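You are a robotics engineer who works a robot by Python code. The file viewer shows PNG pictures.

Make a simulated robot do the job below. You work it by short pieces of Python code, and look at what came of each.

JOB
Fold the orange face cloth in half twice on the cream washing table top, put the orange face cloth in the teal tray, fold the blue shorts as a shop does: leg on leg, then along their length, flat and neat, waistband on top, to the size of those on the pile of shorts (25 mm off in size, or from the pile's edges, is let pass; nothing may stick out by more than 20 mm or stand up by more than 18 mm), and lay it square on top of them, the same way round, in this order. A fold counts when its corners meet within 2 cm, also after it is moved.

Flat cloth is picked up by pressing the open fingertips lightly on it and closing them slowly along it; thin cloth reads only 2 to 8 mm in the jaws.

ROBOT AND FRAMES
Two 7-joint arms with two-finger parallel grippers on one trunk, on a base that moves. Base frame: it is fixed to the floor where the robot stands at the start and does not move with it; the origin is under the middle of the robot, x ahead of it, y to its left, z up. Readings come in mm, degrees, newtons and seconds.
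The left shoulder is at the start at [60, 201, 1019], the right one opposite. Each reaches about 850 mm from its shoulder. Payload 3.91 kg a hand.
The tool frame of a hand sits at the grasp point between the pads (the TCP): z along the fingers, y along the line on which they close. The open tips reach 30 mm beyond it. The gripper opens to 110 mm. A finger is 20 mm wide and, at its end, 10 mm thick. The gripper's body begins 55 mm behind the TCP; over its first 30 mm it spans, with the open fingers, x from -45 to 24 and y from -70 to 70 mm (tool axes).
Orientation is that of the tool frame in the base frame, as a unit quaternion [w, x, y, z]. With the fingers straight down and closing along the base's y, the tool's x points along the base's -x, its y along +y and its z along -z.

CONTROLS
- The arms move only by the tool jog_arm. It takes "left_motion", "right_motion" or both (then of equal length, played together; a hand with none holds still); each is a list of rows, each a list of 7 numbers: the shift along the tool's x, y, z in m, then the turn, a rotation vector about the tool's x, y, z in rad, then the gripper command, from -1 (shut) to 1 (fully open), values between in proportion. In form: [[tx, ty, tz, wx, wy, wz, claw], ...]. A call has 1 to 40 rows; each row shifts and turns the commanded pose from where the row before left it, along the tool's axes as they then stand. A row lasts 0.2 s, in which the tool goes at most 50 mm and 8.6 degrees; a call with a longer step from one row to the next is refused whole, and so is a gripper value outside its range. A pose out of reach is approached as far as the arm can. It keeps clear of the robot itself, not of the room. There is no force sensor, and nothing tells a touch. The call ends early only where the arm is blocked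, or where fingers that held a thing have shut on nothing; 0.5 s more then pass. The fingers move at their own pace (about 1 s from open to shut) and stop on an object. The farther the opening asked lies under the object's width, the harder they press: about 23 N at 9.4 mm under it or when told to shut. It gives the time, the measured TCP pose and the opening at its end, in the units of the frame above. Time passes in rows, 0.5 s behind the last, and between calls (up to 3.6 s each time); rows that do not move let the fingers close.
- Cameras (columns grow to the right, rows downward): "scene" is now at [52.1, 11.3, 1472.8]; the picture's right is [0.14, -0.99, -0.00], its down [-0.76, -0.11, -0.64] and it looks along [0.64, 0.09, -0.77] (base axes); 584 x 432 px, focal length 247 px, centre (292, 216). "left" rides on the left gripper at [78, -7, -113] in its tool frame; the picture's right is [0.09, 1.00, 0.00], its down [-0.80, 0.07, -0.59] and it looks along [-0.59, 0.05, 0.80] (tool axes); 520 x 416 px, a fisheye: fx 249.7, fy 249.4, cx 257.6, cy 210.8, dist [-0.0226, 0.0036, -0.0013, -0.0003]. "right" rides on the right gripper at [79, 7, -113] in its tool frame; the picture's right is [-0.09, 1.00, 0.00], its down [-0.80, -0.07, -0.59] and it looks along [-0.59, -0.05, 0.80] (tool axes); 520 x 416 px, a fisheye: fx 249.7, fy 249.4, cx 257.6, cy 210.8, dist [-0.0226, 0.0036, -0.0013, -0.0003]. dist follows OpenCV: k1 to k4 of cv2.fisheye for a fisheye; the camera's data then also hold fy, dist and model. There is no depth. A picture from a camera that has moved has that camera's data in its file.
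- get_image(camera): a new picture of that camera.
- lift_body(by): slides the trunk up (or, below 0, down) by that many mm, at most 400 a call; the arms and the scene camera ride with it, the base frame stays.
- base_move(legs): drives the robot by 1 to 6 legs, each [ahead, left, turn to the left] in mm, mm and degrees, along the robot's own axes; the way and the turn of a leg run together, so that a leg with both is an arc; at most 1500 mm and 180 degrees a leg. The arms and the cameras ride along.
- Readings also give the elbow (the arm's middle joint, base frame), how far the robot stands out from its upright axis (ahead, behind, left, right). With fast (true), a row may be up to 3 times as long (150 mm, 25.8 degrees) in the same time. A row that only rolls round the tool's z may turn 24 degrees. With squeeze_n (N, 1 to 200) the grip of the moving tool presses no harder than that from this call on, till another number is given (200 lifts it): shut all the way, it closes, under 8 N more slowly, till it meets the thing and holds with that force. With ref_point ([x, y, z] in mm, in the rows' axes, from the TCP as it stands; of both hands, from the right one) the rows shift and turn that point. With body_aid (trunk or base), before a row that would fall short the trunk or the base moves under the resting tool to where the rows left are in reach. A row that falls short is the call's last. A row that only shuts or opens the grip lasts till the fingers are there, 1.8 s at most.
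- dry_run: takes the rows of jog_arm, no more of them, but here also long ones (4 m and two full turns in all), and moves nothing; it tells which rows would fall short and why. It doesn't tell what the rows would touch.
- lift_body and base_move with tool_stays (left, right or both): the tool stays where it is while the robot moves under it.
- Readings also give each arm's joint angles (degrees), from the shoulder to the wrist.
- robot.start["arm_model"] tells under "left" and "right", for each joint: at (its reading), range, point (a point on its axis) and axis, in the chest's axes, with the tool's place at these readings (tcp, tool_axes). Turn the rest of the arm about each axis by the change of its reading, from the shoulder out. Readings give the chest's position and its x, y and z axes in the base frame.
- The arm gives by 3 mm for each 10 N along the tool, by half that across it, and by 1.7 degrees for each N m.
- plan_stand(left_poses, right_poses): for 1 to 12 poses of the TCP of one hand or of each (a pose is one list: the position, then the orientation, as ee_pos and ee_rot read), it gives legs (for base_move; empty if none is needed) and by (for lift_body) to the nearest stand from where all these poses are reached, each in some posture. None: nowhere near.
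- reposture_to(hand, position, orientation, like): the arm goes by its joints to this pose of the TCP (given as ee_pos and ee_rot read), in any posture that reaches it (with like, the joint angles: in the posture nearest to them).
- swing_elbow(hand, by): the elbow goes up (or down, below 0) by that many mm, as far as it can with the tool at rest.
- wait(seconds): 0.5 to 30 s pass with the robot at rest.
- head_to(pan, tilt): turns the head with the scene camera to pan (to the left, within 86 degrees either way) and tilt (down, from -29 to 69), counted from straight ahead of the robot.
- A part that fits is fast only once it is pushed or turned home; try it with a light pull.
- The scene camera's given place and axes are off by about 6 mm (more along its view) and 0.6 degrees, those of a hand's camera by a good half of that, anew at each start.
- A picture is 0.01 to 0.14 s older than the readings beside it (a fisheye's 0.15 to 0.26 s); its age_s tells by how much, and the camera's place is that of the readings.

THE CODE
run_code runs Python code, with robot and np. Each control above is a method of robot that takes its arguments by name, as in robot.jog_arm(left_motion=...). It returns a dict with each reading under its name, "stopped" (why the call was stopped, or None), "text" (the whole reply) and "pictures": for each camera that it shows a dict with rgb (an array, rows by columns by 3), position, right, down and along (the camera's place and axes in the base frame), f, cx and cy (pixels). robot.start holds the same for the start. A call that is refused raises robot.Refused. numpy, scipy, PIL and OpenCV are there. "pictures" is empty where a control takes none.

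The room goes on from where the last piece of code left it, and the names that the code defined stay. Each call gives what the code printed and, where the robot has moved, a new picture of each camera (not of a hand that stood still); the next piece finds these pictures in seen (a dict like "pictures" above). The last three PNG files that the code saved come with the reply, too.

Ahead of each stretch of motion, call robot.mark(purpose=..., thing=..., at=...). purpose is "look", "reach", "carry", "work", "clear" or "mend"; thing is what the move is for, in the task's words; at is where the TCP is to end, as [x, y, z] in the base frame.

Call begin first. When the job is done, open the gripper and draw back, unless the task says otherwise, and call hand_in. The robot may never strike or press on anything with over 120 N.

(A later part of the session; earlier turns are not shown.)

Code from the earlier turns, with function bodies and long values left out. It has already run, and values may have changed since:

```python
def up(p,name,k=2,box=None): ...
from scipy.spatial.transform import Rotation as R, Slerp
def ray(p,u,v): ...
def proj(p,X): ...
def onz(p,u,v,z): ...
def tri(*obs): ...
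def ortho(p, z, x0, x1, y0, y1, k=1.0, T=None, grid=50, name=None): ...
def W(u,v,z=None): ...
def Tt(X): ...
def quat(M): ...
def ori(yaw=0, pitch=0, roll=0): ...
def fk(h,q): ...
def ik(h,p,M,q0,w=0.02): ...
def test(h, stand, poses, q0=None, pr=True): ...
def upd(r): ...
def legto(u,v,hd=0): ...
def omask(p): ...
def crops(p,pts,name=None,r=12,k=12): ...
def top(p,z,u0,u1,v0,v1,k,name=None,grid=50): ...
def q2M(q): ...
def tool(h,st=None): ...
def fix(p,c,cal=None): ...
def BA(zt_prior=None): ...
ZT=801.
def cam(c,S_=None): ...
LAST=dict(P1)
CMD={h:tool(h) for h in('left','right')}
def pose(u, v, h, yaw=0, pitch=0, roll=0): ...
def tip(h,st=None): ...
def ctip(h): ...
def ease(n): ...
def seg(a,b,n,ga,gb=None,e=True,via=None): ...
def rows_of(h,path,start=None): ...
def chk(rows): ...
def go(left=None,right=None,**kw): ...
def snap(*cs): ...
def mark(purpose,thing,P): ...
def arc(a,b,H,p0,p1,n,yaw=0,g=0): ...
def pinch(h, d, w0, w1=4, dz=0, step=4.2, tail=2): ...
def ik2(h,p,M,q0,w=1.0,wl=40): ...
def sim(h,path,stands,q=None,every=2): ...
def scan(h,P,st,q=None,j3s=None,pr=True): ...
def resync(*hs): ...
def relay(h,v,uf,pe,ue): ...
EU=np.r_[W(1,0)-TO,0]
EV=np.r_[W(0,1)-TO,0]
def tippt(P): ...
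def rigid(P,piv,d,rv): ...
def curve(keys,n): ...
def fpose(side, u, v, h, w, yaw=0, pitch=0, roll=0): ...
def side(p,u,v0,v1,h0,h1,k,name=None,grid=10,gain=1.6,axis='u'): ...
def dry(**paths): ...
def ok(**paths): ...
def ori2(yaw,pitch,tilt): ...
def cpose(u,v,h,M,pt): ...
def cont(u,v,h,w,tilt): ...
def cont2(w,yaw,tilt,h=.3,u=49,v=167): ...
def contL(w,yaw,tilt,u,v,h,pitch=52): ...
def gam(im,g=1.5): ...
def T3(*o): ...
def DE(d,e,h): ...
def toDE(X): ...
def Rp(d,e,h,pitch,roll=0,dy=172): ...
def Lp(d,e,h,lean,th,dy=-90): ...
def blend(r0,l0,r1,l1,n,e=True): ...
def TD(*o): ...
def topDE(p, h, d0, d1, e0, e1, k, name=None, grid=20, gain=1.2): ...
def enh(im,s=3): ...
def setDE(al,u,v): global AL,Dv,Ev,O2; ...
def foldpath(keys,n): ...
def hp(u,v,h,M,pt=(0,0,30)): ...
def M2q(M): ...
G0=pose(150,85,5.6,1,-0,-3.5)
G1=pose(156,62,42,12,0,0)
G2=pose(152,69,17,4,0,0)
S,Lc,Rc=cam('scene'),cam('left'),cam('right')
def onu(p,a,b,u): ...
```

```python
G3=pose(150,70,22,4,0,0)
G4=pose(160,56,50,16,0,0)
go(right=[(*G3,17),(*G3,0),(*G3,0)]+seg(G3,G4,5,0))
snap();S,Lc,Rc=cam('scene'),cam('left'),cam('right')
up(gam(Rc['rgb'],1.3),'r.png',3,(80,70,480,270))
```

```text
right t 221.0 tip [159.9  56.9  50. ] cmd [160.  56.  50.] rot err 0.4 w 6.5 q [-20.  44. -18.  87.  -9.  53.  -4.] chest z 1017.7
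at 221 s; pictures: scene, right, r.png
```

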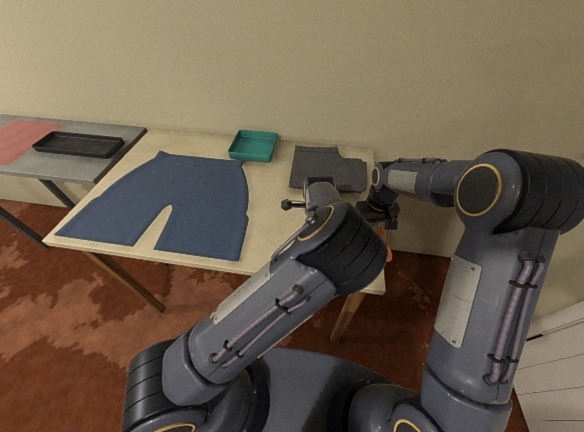

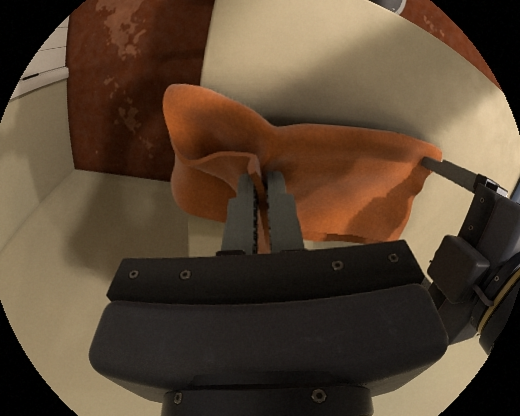

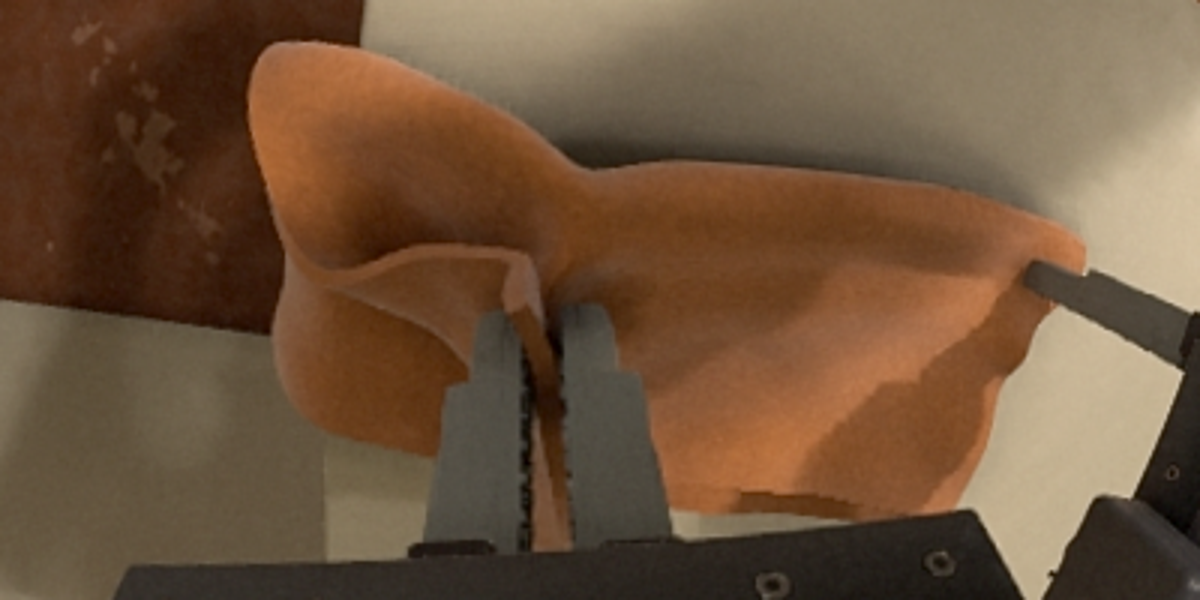

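```python
up(gam(Lc['rgb'],1.2),'l.png',4,(120,100,400,280))
top(dict(Lc,rgb=gam(Lc['rgb'],1.2)),ZT+5,80,260,120,280,5,'t.png',grid=20)
top(dict(Rc,rgb=gam(Rc['rgb'],1.3)),ZT+5,70,260,-60,260,3.5,'t2.png',grid=20)
```

```text
at 221 s; pictures: l.png, t.png, t2.png
```

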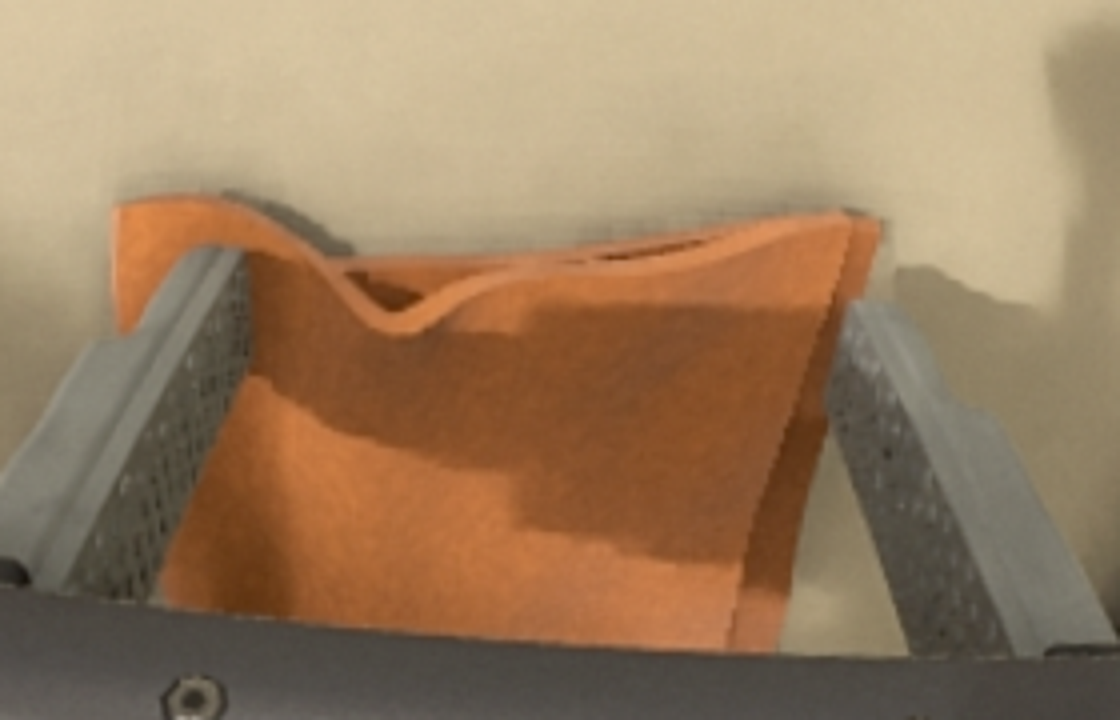

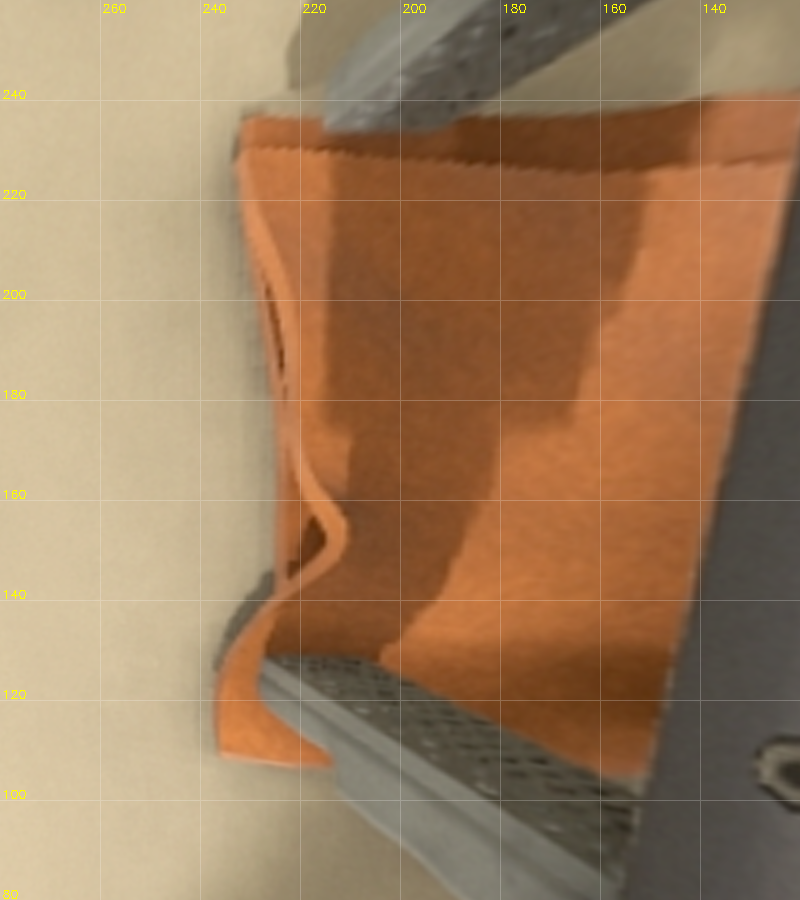

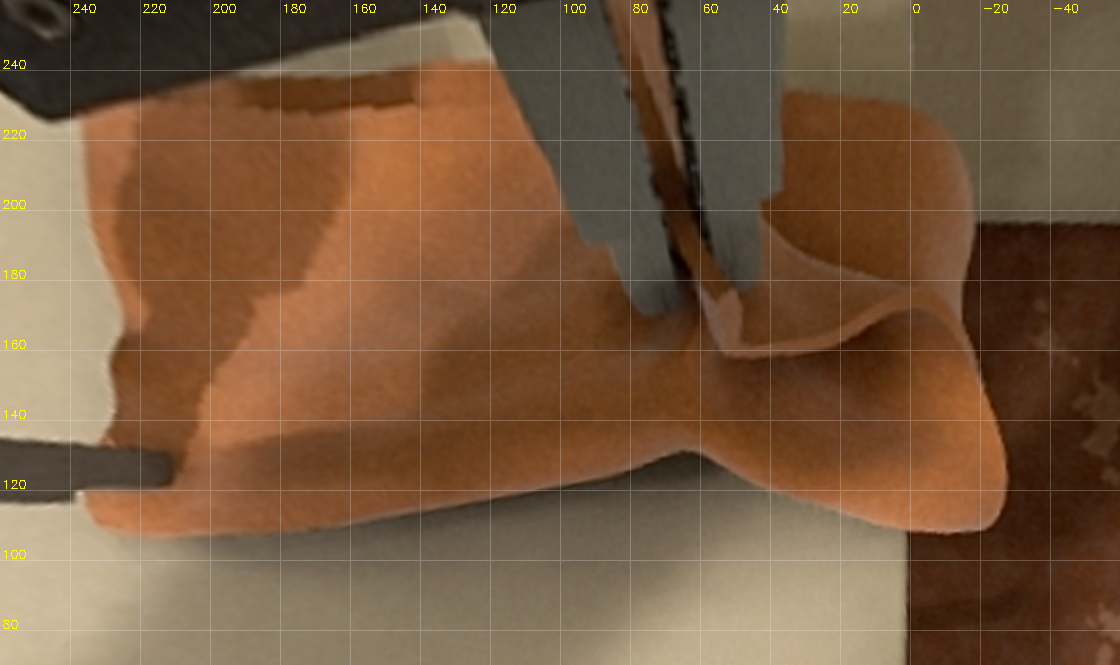

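```python
l1=pose(174,218,3.0,-91,0)
G5=pose(150,63,9.2,3,0,6)
go(left=seg(CMD['left'],l1,5,92),right=seg(CMD['right'],G5,7,0))
Rf=[(*pose(150,63,9.2,3,0,6),13),(*pose(150,60,9.4,3,0,6),19),(*pose(150,56.5,9.5,3,0,6),19)]+seg(pose(150,56.5,9.5,3,0,6),pose(150,35,9.5,3,0,6),7,19)
go(right=Rf)
snap();S,Lc,Rc=cam('scene'),cam('left'),cam('right')
up(gam(Rc['rgb'],1.3),'r.png',3,(80,70,480,270));up(gam(Rc['rgb'],1.5),'r2.png',8,(200,125,320,260))
up(gam(Lc['rgb'],1.2),'l.png',3,(120,100,400,280))
```

```text
left t 223.1 tip [174.4 218.1   6. ] cmd [174. 218.   3.] rot err 0.0 w 91.8 q [ -52.   76.  -60.   74. -135.  -63.   85.] chest z 1017.8
right t 223.1 tip [150.3  63.1  10.7] cmd [150.   63.    9.2] rot err 0.1 w 6.2 q [-16.  46. -17.  90.  -3.  46.   3.] chest z 1017.8
right t 225.7 tip [149.7  38.6  10.4] cmd [150.   35.    9.5] rot err 0.4 w 18.8 q [-13.  45. -17.  91.  -3.  46.  -0.] chest z 1017.8
at 226 s; pictures: scene, right, left, r.png, r2.png, l.png
```

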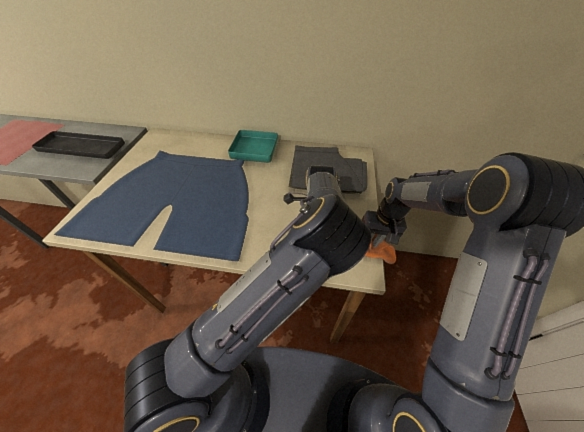

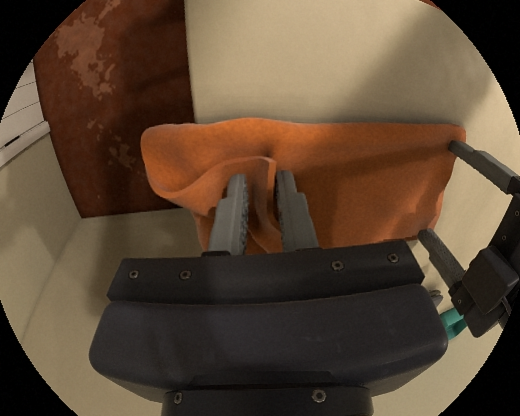

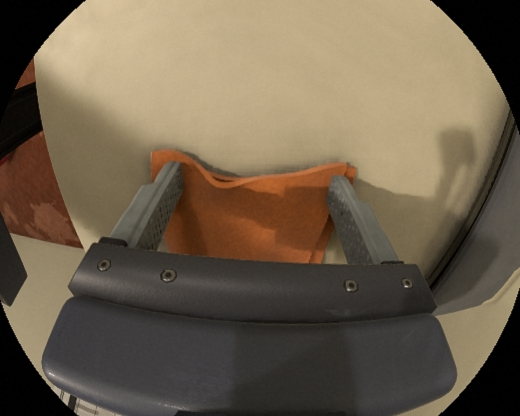

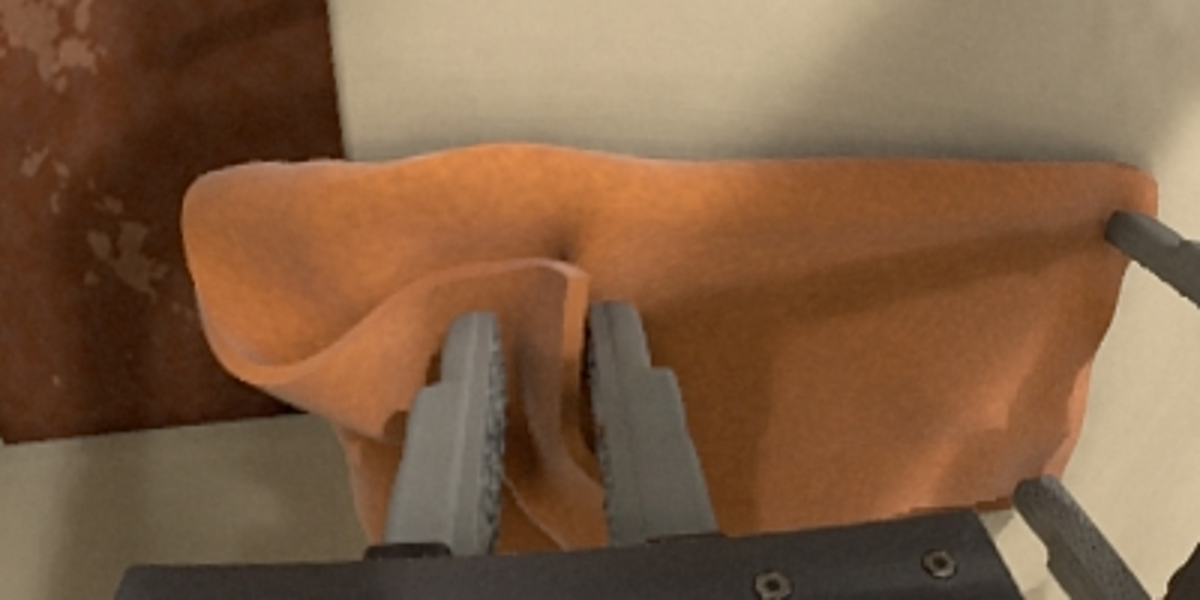

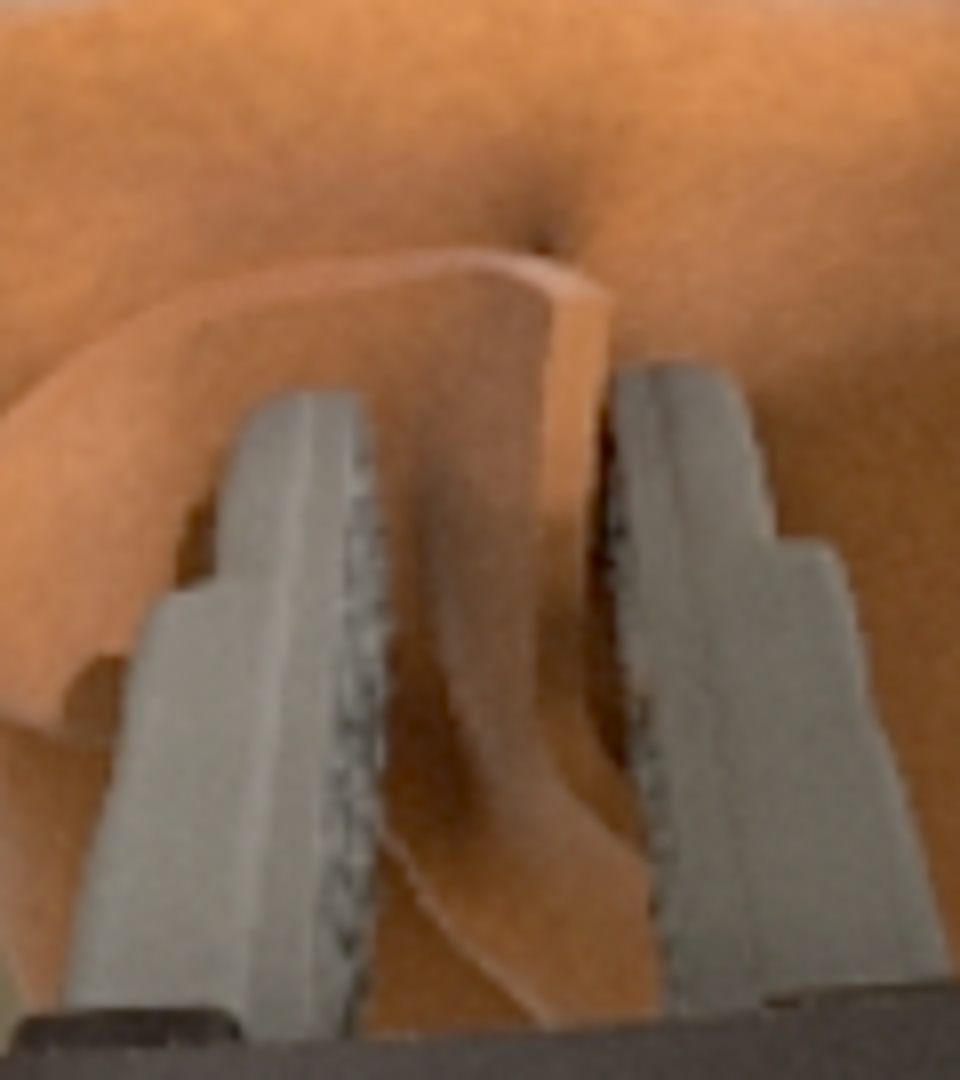

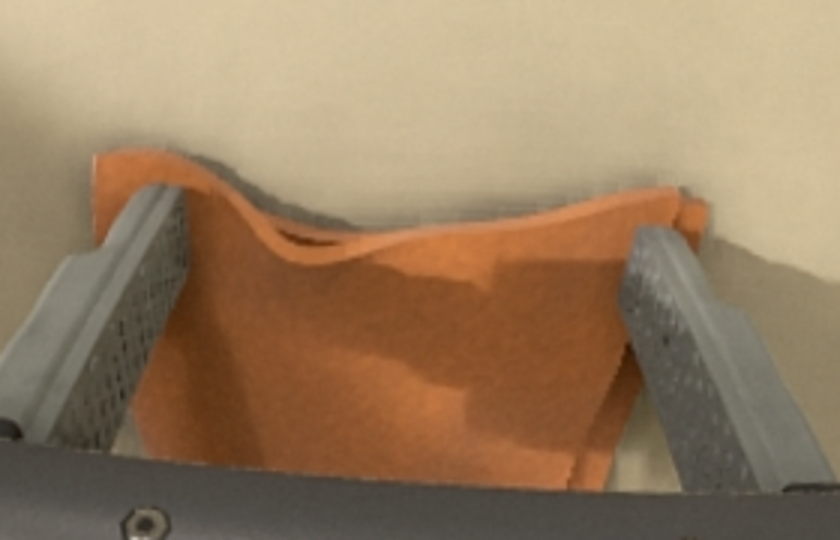

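```python
G6=pose(149,39,16,3,0,0);G7=pose(160,32,42,14,0,0)
go(right=[(*pose(150,38,13,3,0,3),19),(*G6,19),(*G6,0),(*G6,0)]+seg(G6,G7,4,0))
snap();S,Lc,Rc=cam('scene'),cam('left'),cam('right')
up(gam(Rc['rgb'],1.3),'r.png',3,(80,70,480,270))
```

```text
right t 228.9 tip [160.3  32.   41.8] cmd [160.  32.  42.] rot err 0.2 w 3.0 q [-17.  44. -18.  87. -10.  52.  -4.] chest z 1017.7
at 229 s; pictures: scene, right, r.png
```

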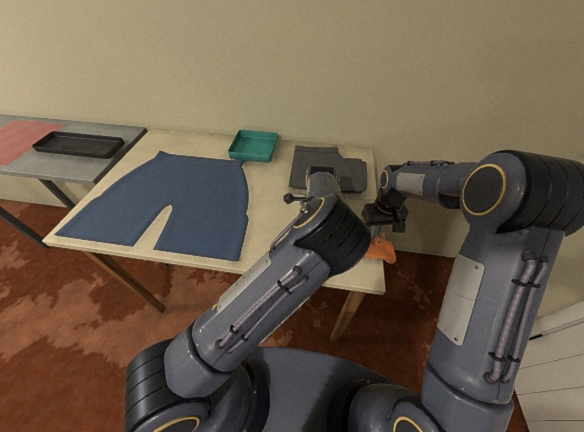

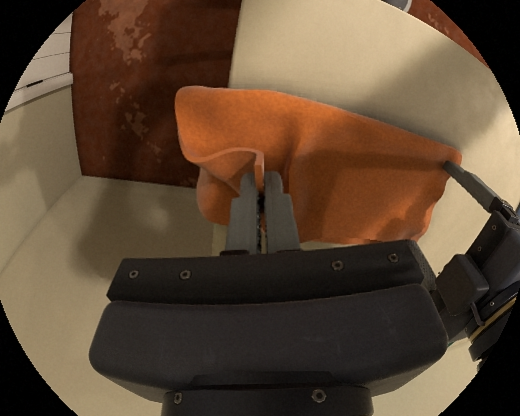

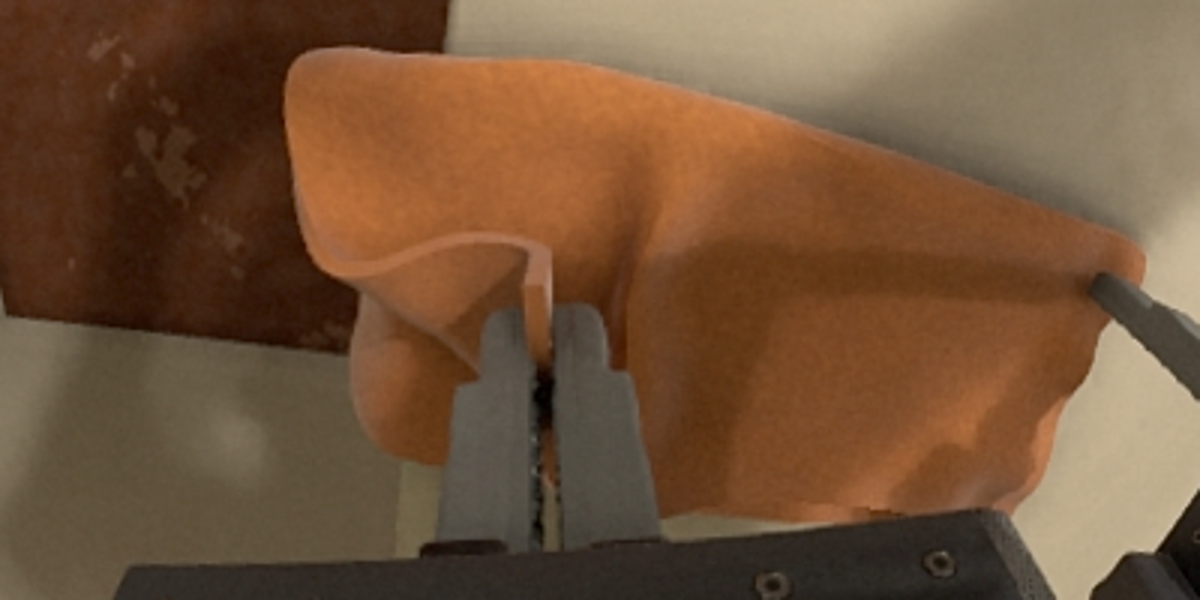

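```python
def tp(u,v,h,yaw,pitch,tilt): return cpose(u,v,h,ori2(yaw,pitch,tilt),(0,0,30))
Kk=[(0,160,32,42,14,0,0),(1,180,10,58,45,0,5),(2,203,-14,42,75,0,15),(3,216,-27,14,88,0,22)]
Rf=[(*tp(*k),0) for k in curve(Kk,13)]
if ok(right=Rf):
    mark('mend','orange face cloth',Rf[-1][0])
    go(right=Rf)
    snap();S,Lc,Rc=cam('scene'),cam('left'),cam('right')
    up(gam(Rc['rgb'],1.3),'r.png',2.5,(40,40,480,280))
    up(gam(Lc['rgb'],1.2),'l.png',3,(120,100,400,280))
    up(gam(S['rgb'],1.3),'s.png',6,(330,180,450,300))
```

```text
every row is in reach
right t 231.9 tip [215.7 -26.5  13.5] cmd [216. -27.  14.] rot err 0.3 w 3.0 q [  3.  68.  -0.  40. -19.  94. -85.] chest z 1017.8
at 232 s; pictures: scene, right, r.png, l.png, s.png
```

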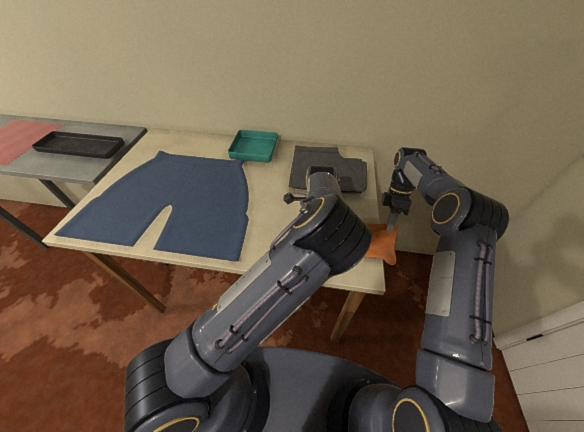

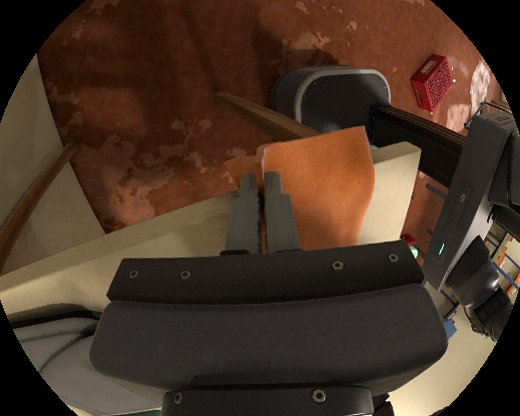

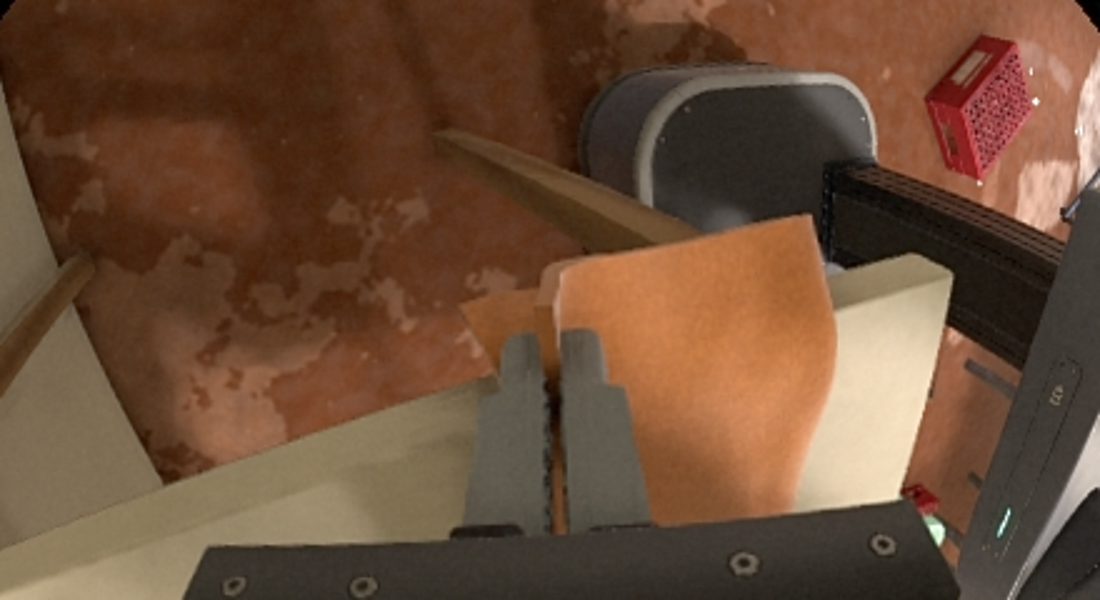

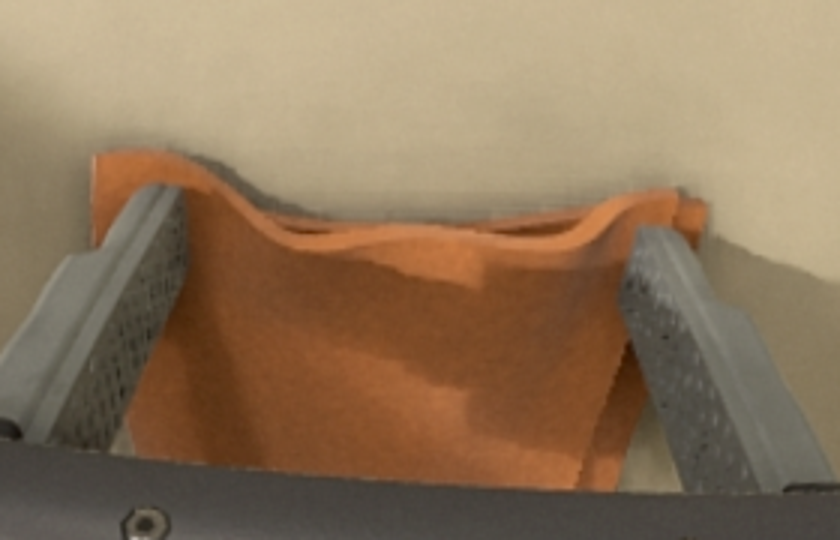

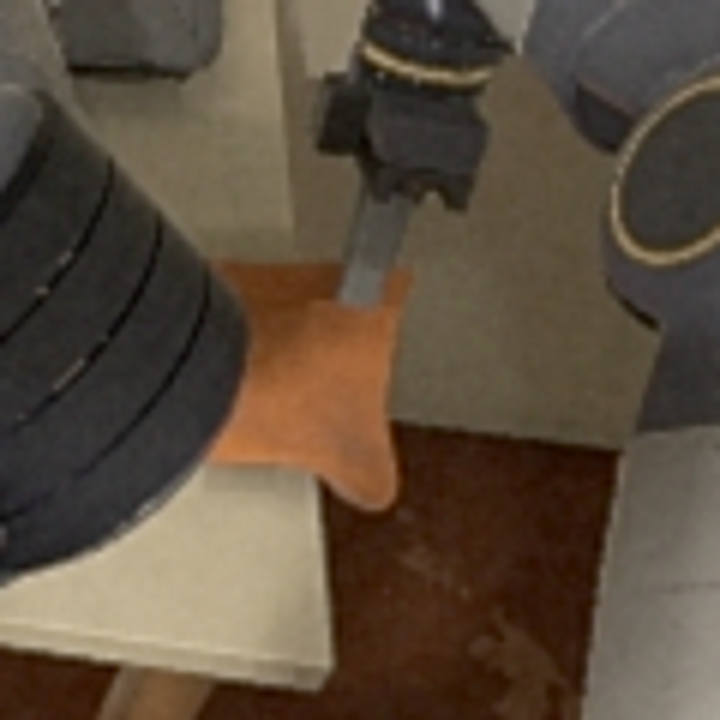

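```python
r0=CMD['right'];l0=CMD['left']
Kk=[(0,216,-27,14,88,0,22),(1,230,-50,34,80,0,24),(2,212,-95,48,40,0,42),(3,172,-88,18,0,0,66)]
Rf=[(*r0,14),(*r0,24)]+[(*tp(*k),g) for k,g in zip(curve(Kk,16),np.linspace(28,70,16))]
A=pose(174,222,30,-91,0);B=pose(290,440,95,-90,25)
Lf=[(*l0,92),(*l0,92),(*l0,96),(*l0,101),(*l0,101)]+seg(l0,A,3,101)+seg(A,B,10,101,60,via=W(200,290,ZT+140))
if ok(left=Lf,right=Rf):
    mark('reach','orange face cloth',tp(172,-22,0,0,0,70))
    go(left=Lf,right=Rf)
    snap();S,Lc,Rc=cam('scene'),cam('left'),cam('right')
    up(gam(Rc['rgb'],1.3),'r.png',2)
    up(gam(Lc['rgb'],1.2),'l.png',2)
    top(dict(S,rgb=gam(S['rgb'],1.3)),ZT+5,70,260,-80,260,3.5,'t.png',grid=20)
```

```text
right hand would fall short: row 10, 11, 12, 13, 14, 15 (row 10: joint 6 at its end (1 is at the shoulder); short by 8.0 mm and 5.0 degrees; another posture of the arm reaches the last pose; with body_aid the robot looks for a place from which the rows are in reach)
at 232 s; pictures: scene
```

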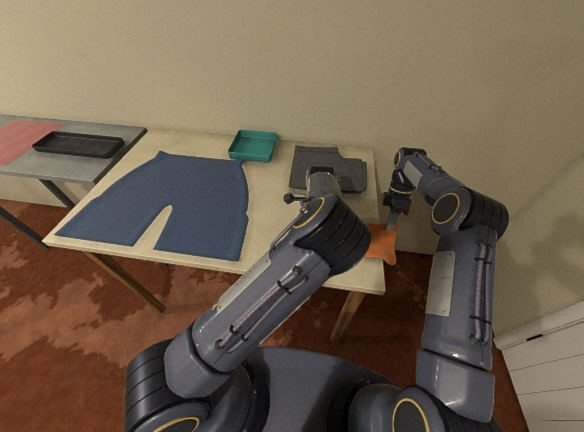

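```python
Kk=[(0,216,-27,14,88,0,22),(1,226,-52,36,78,0,14),(2,195,-88,50,30,4,18),(2.6,178,-92,36,6,4,42),(3.3,172,-88,18,0,0,66)]
Rf=[(*r0,14),(*r0,24)]+[(*tp(*k),g) for k,g in zip(curve(Kk,19),np.linspace(28,70,19))]
print(chk(rows_of('right',Rf)))
if ok(left=Lf,right=Rf):
    mark('reach','orange face cloth',tp(172,-22,0,0,0,70))
    go(left=Lf,right=Rf)
    snap();S,Lc,Rc=cam('scene'),cam('left'),cam('right')
    up(gam(Rc['rgb'],1.3),'r.png',2)
    up(gam(Lc['rgb'],1.2),'l.png',2)
    top(dict(S,rgb=gam(S['rgb'],1.3)),ZT+5,70,260,-80,260,3.5,'t.png',grid=20)
```

```text
(21, np.float64(12.3), np.float64(11.4))
every row is in reach
Traceback (most recent call last):
  File "code98", line 7, in <module>
    go(left=Lf,right=Rf)
    ~~^^^^^^^^^^^^^^^^^^
  File "code12", line 37, in go
    c=chk(rows_of(h,paths[h])); assert c[1]<=50 and c[2]<=8.55,(h,c)
                                       ^^^^^^^^^^^^^^^^^^^^^^^
AssertionError: ('right', (21, np.float64(12.3), np.float64(11.4)))
at 232 s; pictures: scene
```

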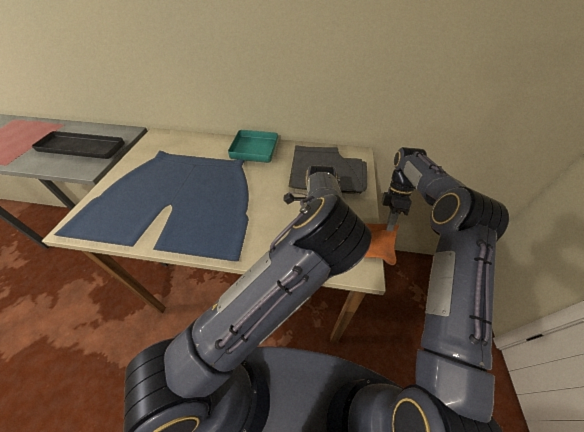

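```python
def retime(start,dense,mm=30,dg=7.5,n=None,soft=True):
    P=[(*start[:2],dense[0][2])]+list(dense)
    c=[max(np.linalg.norm(b[0]-a[0])/mm,np.degrees(R.from_matrix(a[1].T@b[1]).magnitude())/dg,1e-6) for a,b in zip(P,P[1:])]
    s=np.r_[0,np.cumsum(c)];n=n or int(np.ceil(s[-1]+(1.2 if soft else 0)))
    w=np.ones(n)
    if soft and n>3: w[0]=.5;w[-1]=.35
    ts=np.cumsum(w)/w.sum()*s[-1];sl=Slerp(s,R.from_matrix([p[1] for p in P]))
    pp=np.array([p[0] for p in P]);gg=[p[2] for p in P]
    return [(np.array([np.interp(t,s,pp[:,i]) for i in range(3)]),sl(min(t,s[-1])).as_matrix(),float(np.interp(t,s,gg))) for t in ts]
Rf=[(*r0,14),(*r0,24)]+retime(r0,[(*tp(*k),g) for k,g in zip(curve(Kk,80),np.linspace(26,70,80))],20,8)
print(chk(rows_of('right',Rf)))
if ok(left=Lf,right=Rf):
    go(left=Lf,right=Rf)
    snap();S,Lc,Rc=cam('scene'),cam('left'),cam('right')
    up(gam(Rc['rgb'],1.3),'r.png',2)
    up(gam(Lc['rgb'],1.2),'l.png',2)
    top(dict(S,rgb=gam(S['rgb'],1.3)),ZT+5,70,260,-80,260,3.5,'t.png',grid=20)
```

```text
(19, np.float64(19.1), np.float64(7.8))
every row is in reach
left t 236.5 tip [290.3 440.3  96.1] cmd [290. 440.  95.] rot err 0.1 w 59.5 q [  -6.   66.  -53.   37. -128.  -92.   68.] chest z 1018.4
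right t 236.5 tip [172.1 -88.1  17.9] cmd [172. -88.  18.] rot err 0.3 w 69.2 q [ 38.  63.   8.  54.  30.  91. -40.] chest z 1018.4
at 237 s; pictures: scene, right, left, r.png, l.png, t.png
```

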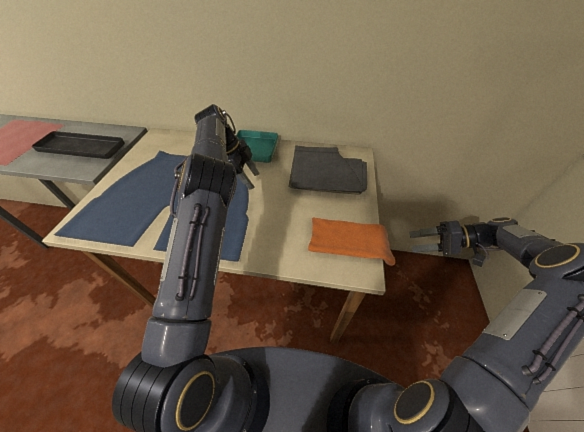

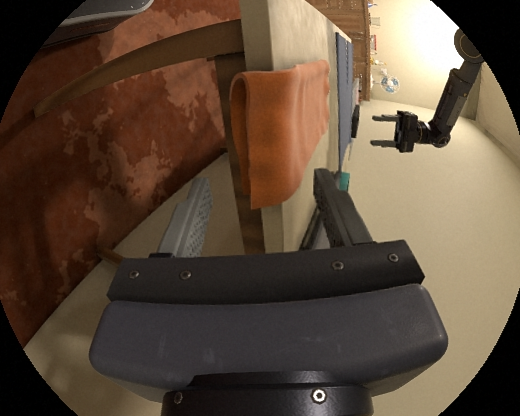

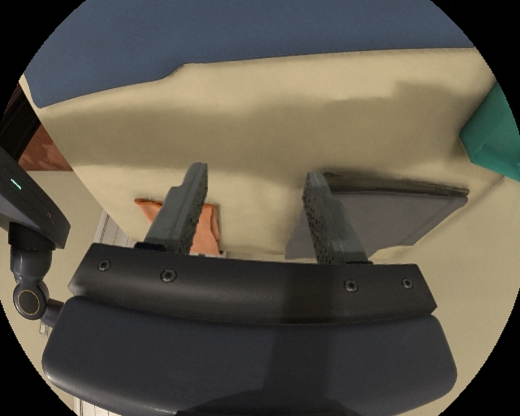

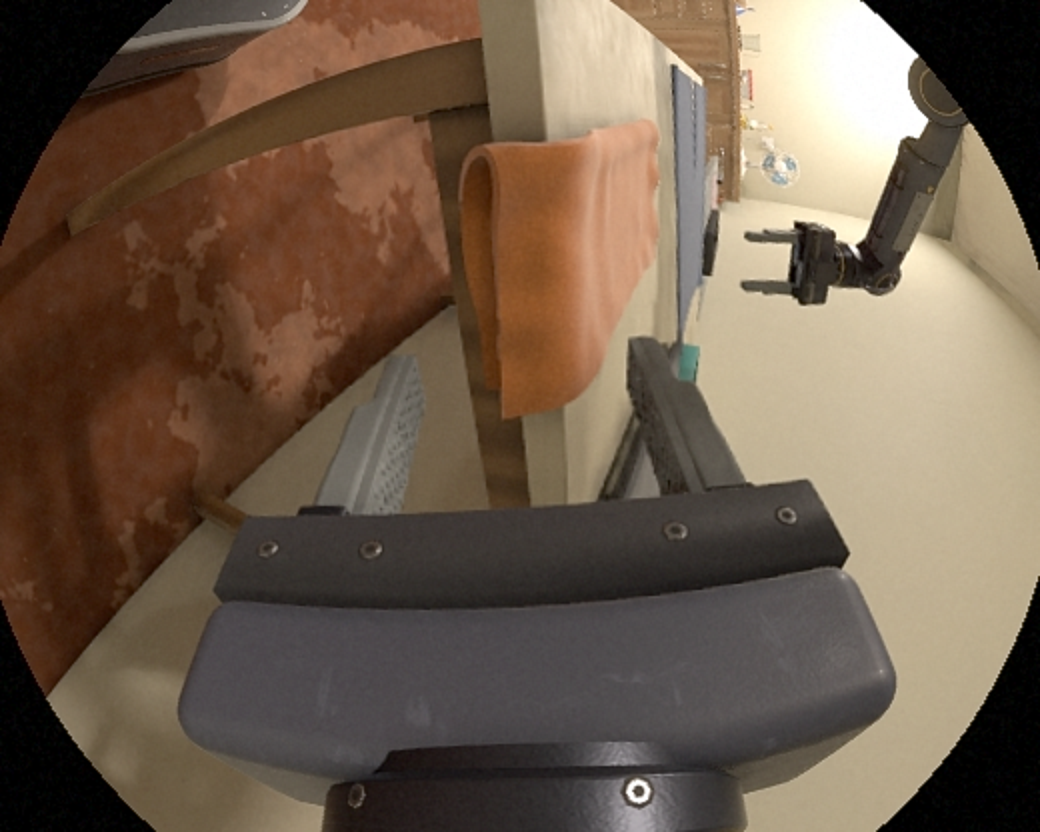

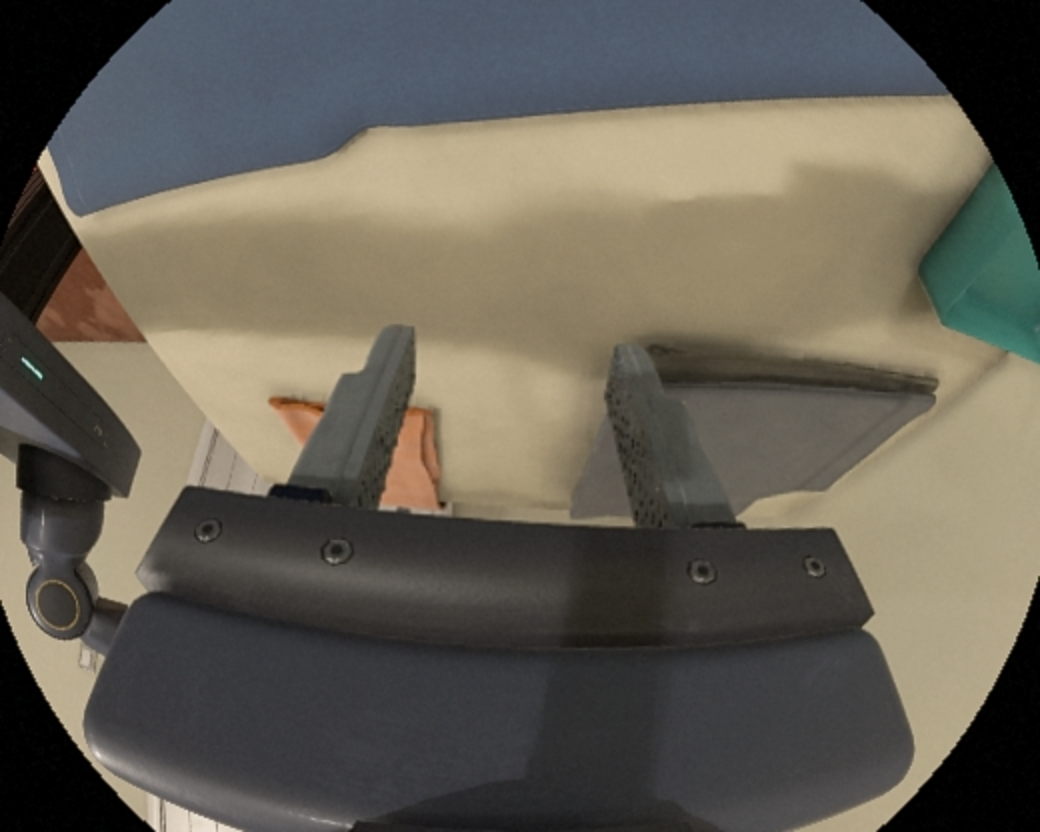

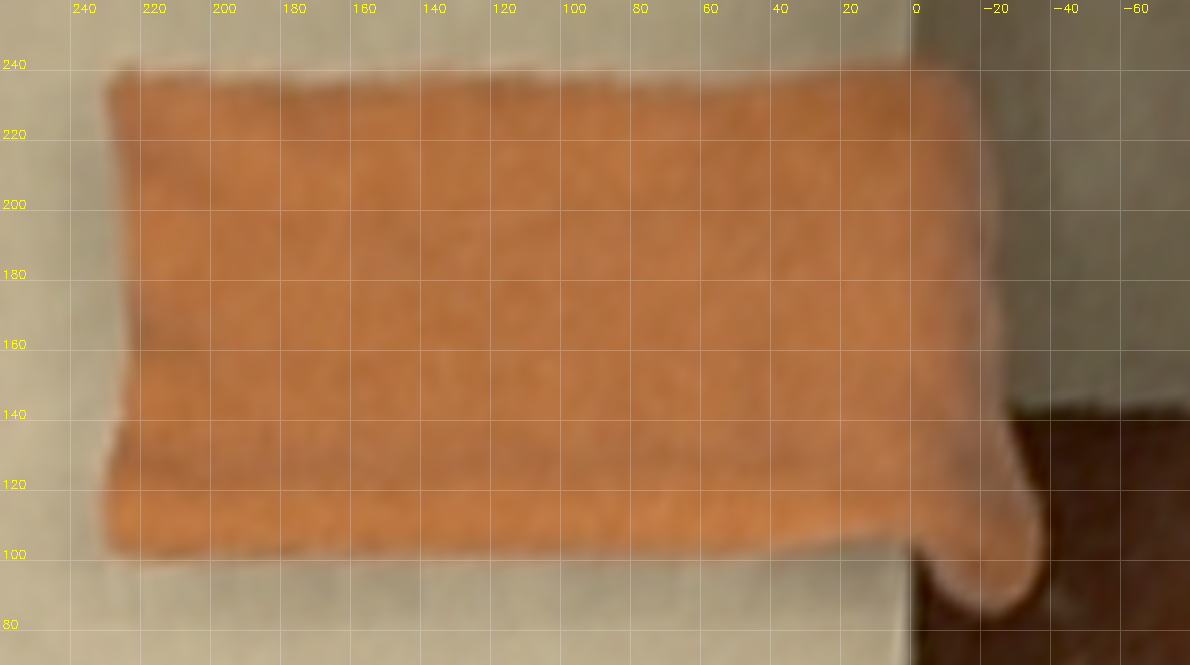

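```python
P10=dict(LAST)
up(gam(Rc['rgb'],1.5),'r.png',6,(205,50,345,225));up(gam(S['rgb'],1.4),'s.png',12,(360,210,410,280))
up(gam(Lc['rgb'],1.2),'l.png',8,(125,185,245,265))
print(Tt(Rc['position'])-[0,0,ZT])
for nm,q in(('L3',(251.5,209)),('L4',(243.5,194)),('edge',(283,204))): print(nm,[onu(Rc,*q,u) for u in(225,232,240)])
for nm,q in(('mid up',(248.5,140)),('mid low',(234,135))): print(nm,[onu(Rc,*q,u) for u in(140,150,160,170)])
print('tube',[onu(Rc,240,73,u) for u in(90,100,105,110)])
```

```text
[  88.2 -217.    80.4]
L3 [array([225. , -50.8, -14.4]), array([232. , -42.3, -19.2]), array([240. , -32.6, -24.8])]
L4 [array([225. , -29.2, -33.8]), array([232. , -19.5, -39.6]), array([240. ,  -8.6, -46.3])]
edge [array([225. , -34.6,  11.3]), array([232. , -25.3,   7.8]), array([240. , -14.6,   3.8])]
mid up [array([140. , -89.7,  12.1]), array([150. , -65.1,  -1.2]), array([160. , -40.5, -14.4]), array([170. , -16. , -27.6])]
mid low [array([140. , -82.2,  -2.3]), array([150. , -56.1, -18.3]), array([160. , -30.1, -34.2]), array([170. ,  -4.1, -50.2])]
tube [array([  90. , -194.8,   68.5]), array([100. , -69.3,   0.7]), array([105. ,  -6.5, -33.3]), array([110. ,  56.3, -67.2])]
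at 237 s; pictures: r.png, s.png, l.png
```

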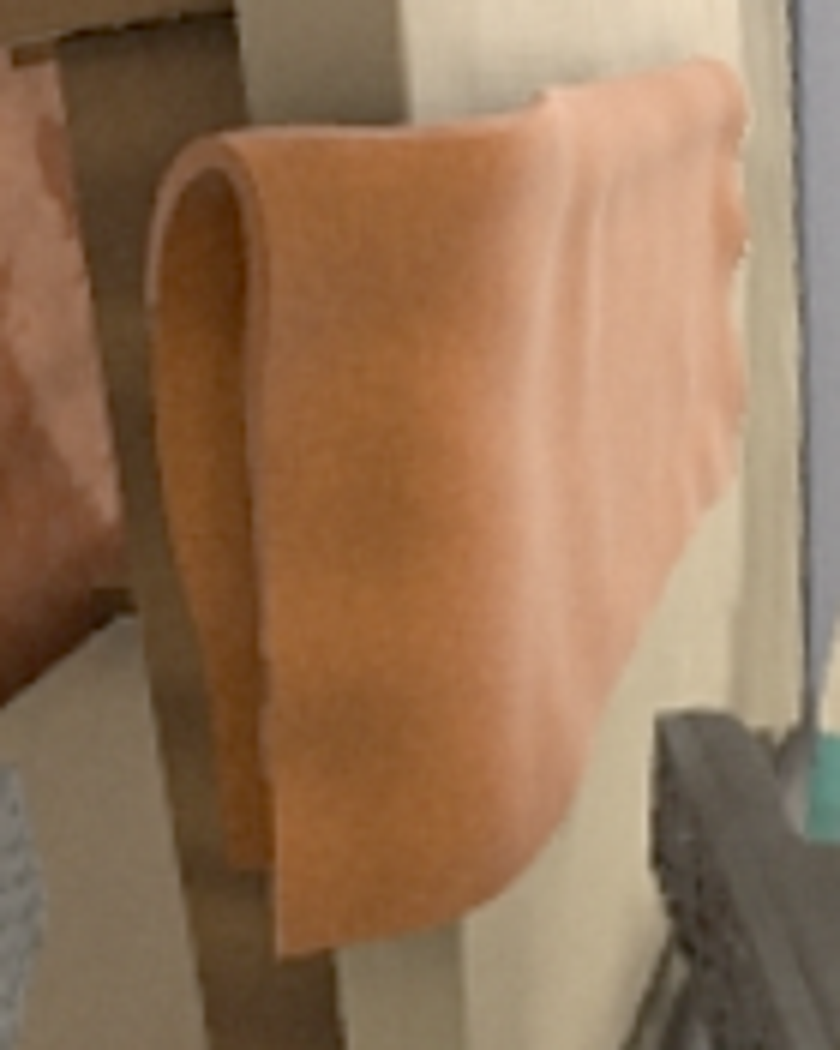

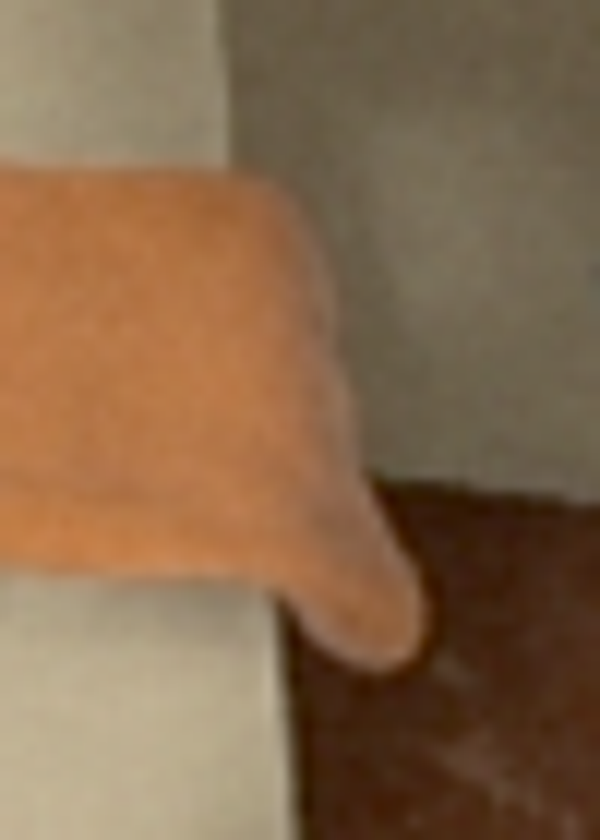

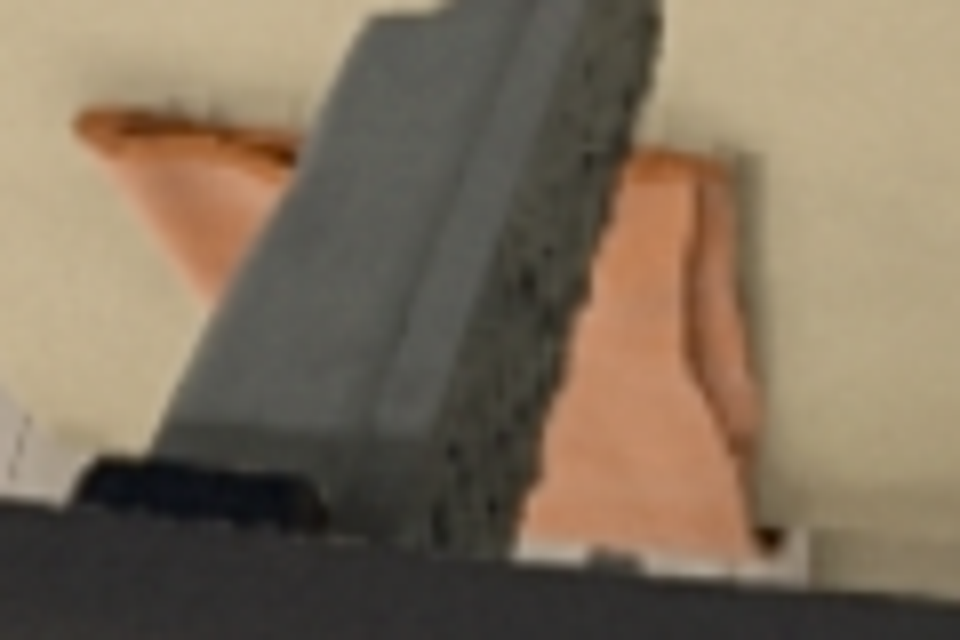

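```python
r0=CMD['right']
def lowf(v,hl,w,tilt=88,u=172):  # pose from the lower finger's inner tip edge
    return (*cpose(u,v,hl,ori2(0,0,tilt),(0,-w/2,30)),w)
A=lowf(-45,-56,74,84)
Rf=retime(r0,seg(r0,A[:2],20,70,74,e=False)+[lowf(v,h,74,t) for v,h,t in curve([(0,-45,-56,84),(1,-15,-57,88),(2,7,-55,88)],20)],18,7)
sc=[(0,7,-55,74),(1,4,-46,66),(2,-5,-37,56),(3,-14,-27,44),(4,-22,-15,30),(5,-26,-6,18),(6,-27,-1,9)]
Rf+=[lowf(v,h,w) for v,h,w in curve(sc,9)]
E_=Rf[-1];Rf+=[(E_[0],E_[1],0)]*2
if ok(right=Rf):
    mark('reach','orange face cloth',E_[0])
    go(right=Rf)
    snap();S,Lc,Rc=cam('scene'),cam('left'),cam('right')
    up(gam(Rc['rgb'],1.3),'r.png',4,(170,10,370,270))
    top(dict(S,rgb=gam(S['rgb'],1.3)),ZT+5,70,260,-80,260,3.5,'t.png',grid=20)
```

```text
every row is in reach
right t 240.7 tip [172.4 -26.5   3.5] cmd [172.  -26.8   3.5] rot err 0.3 w 5.2 q [ 40.  75.  14.  52.  40.  97. -43.] chest z 1014.6
at 241 s; pictures: scene, right, r.png, t.png
```

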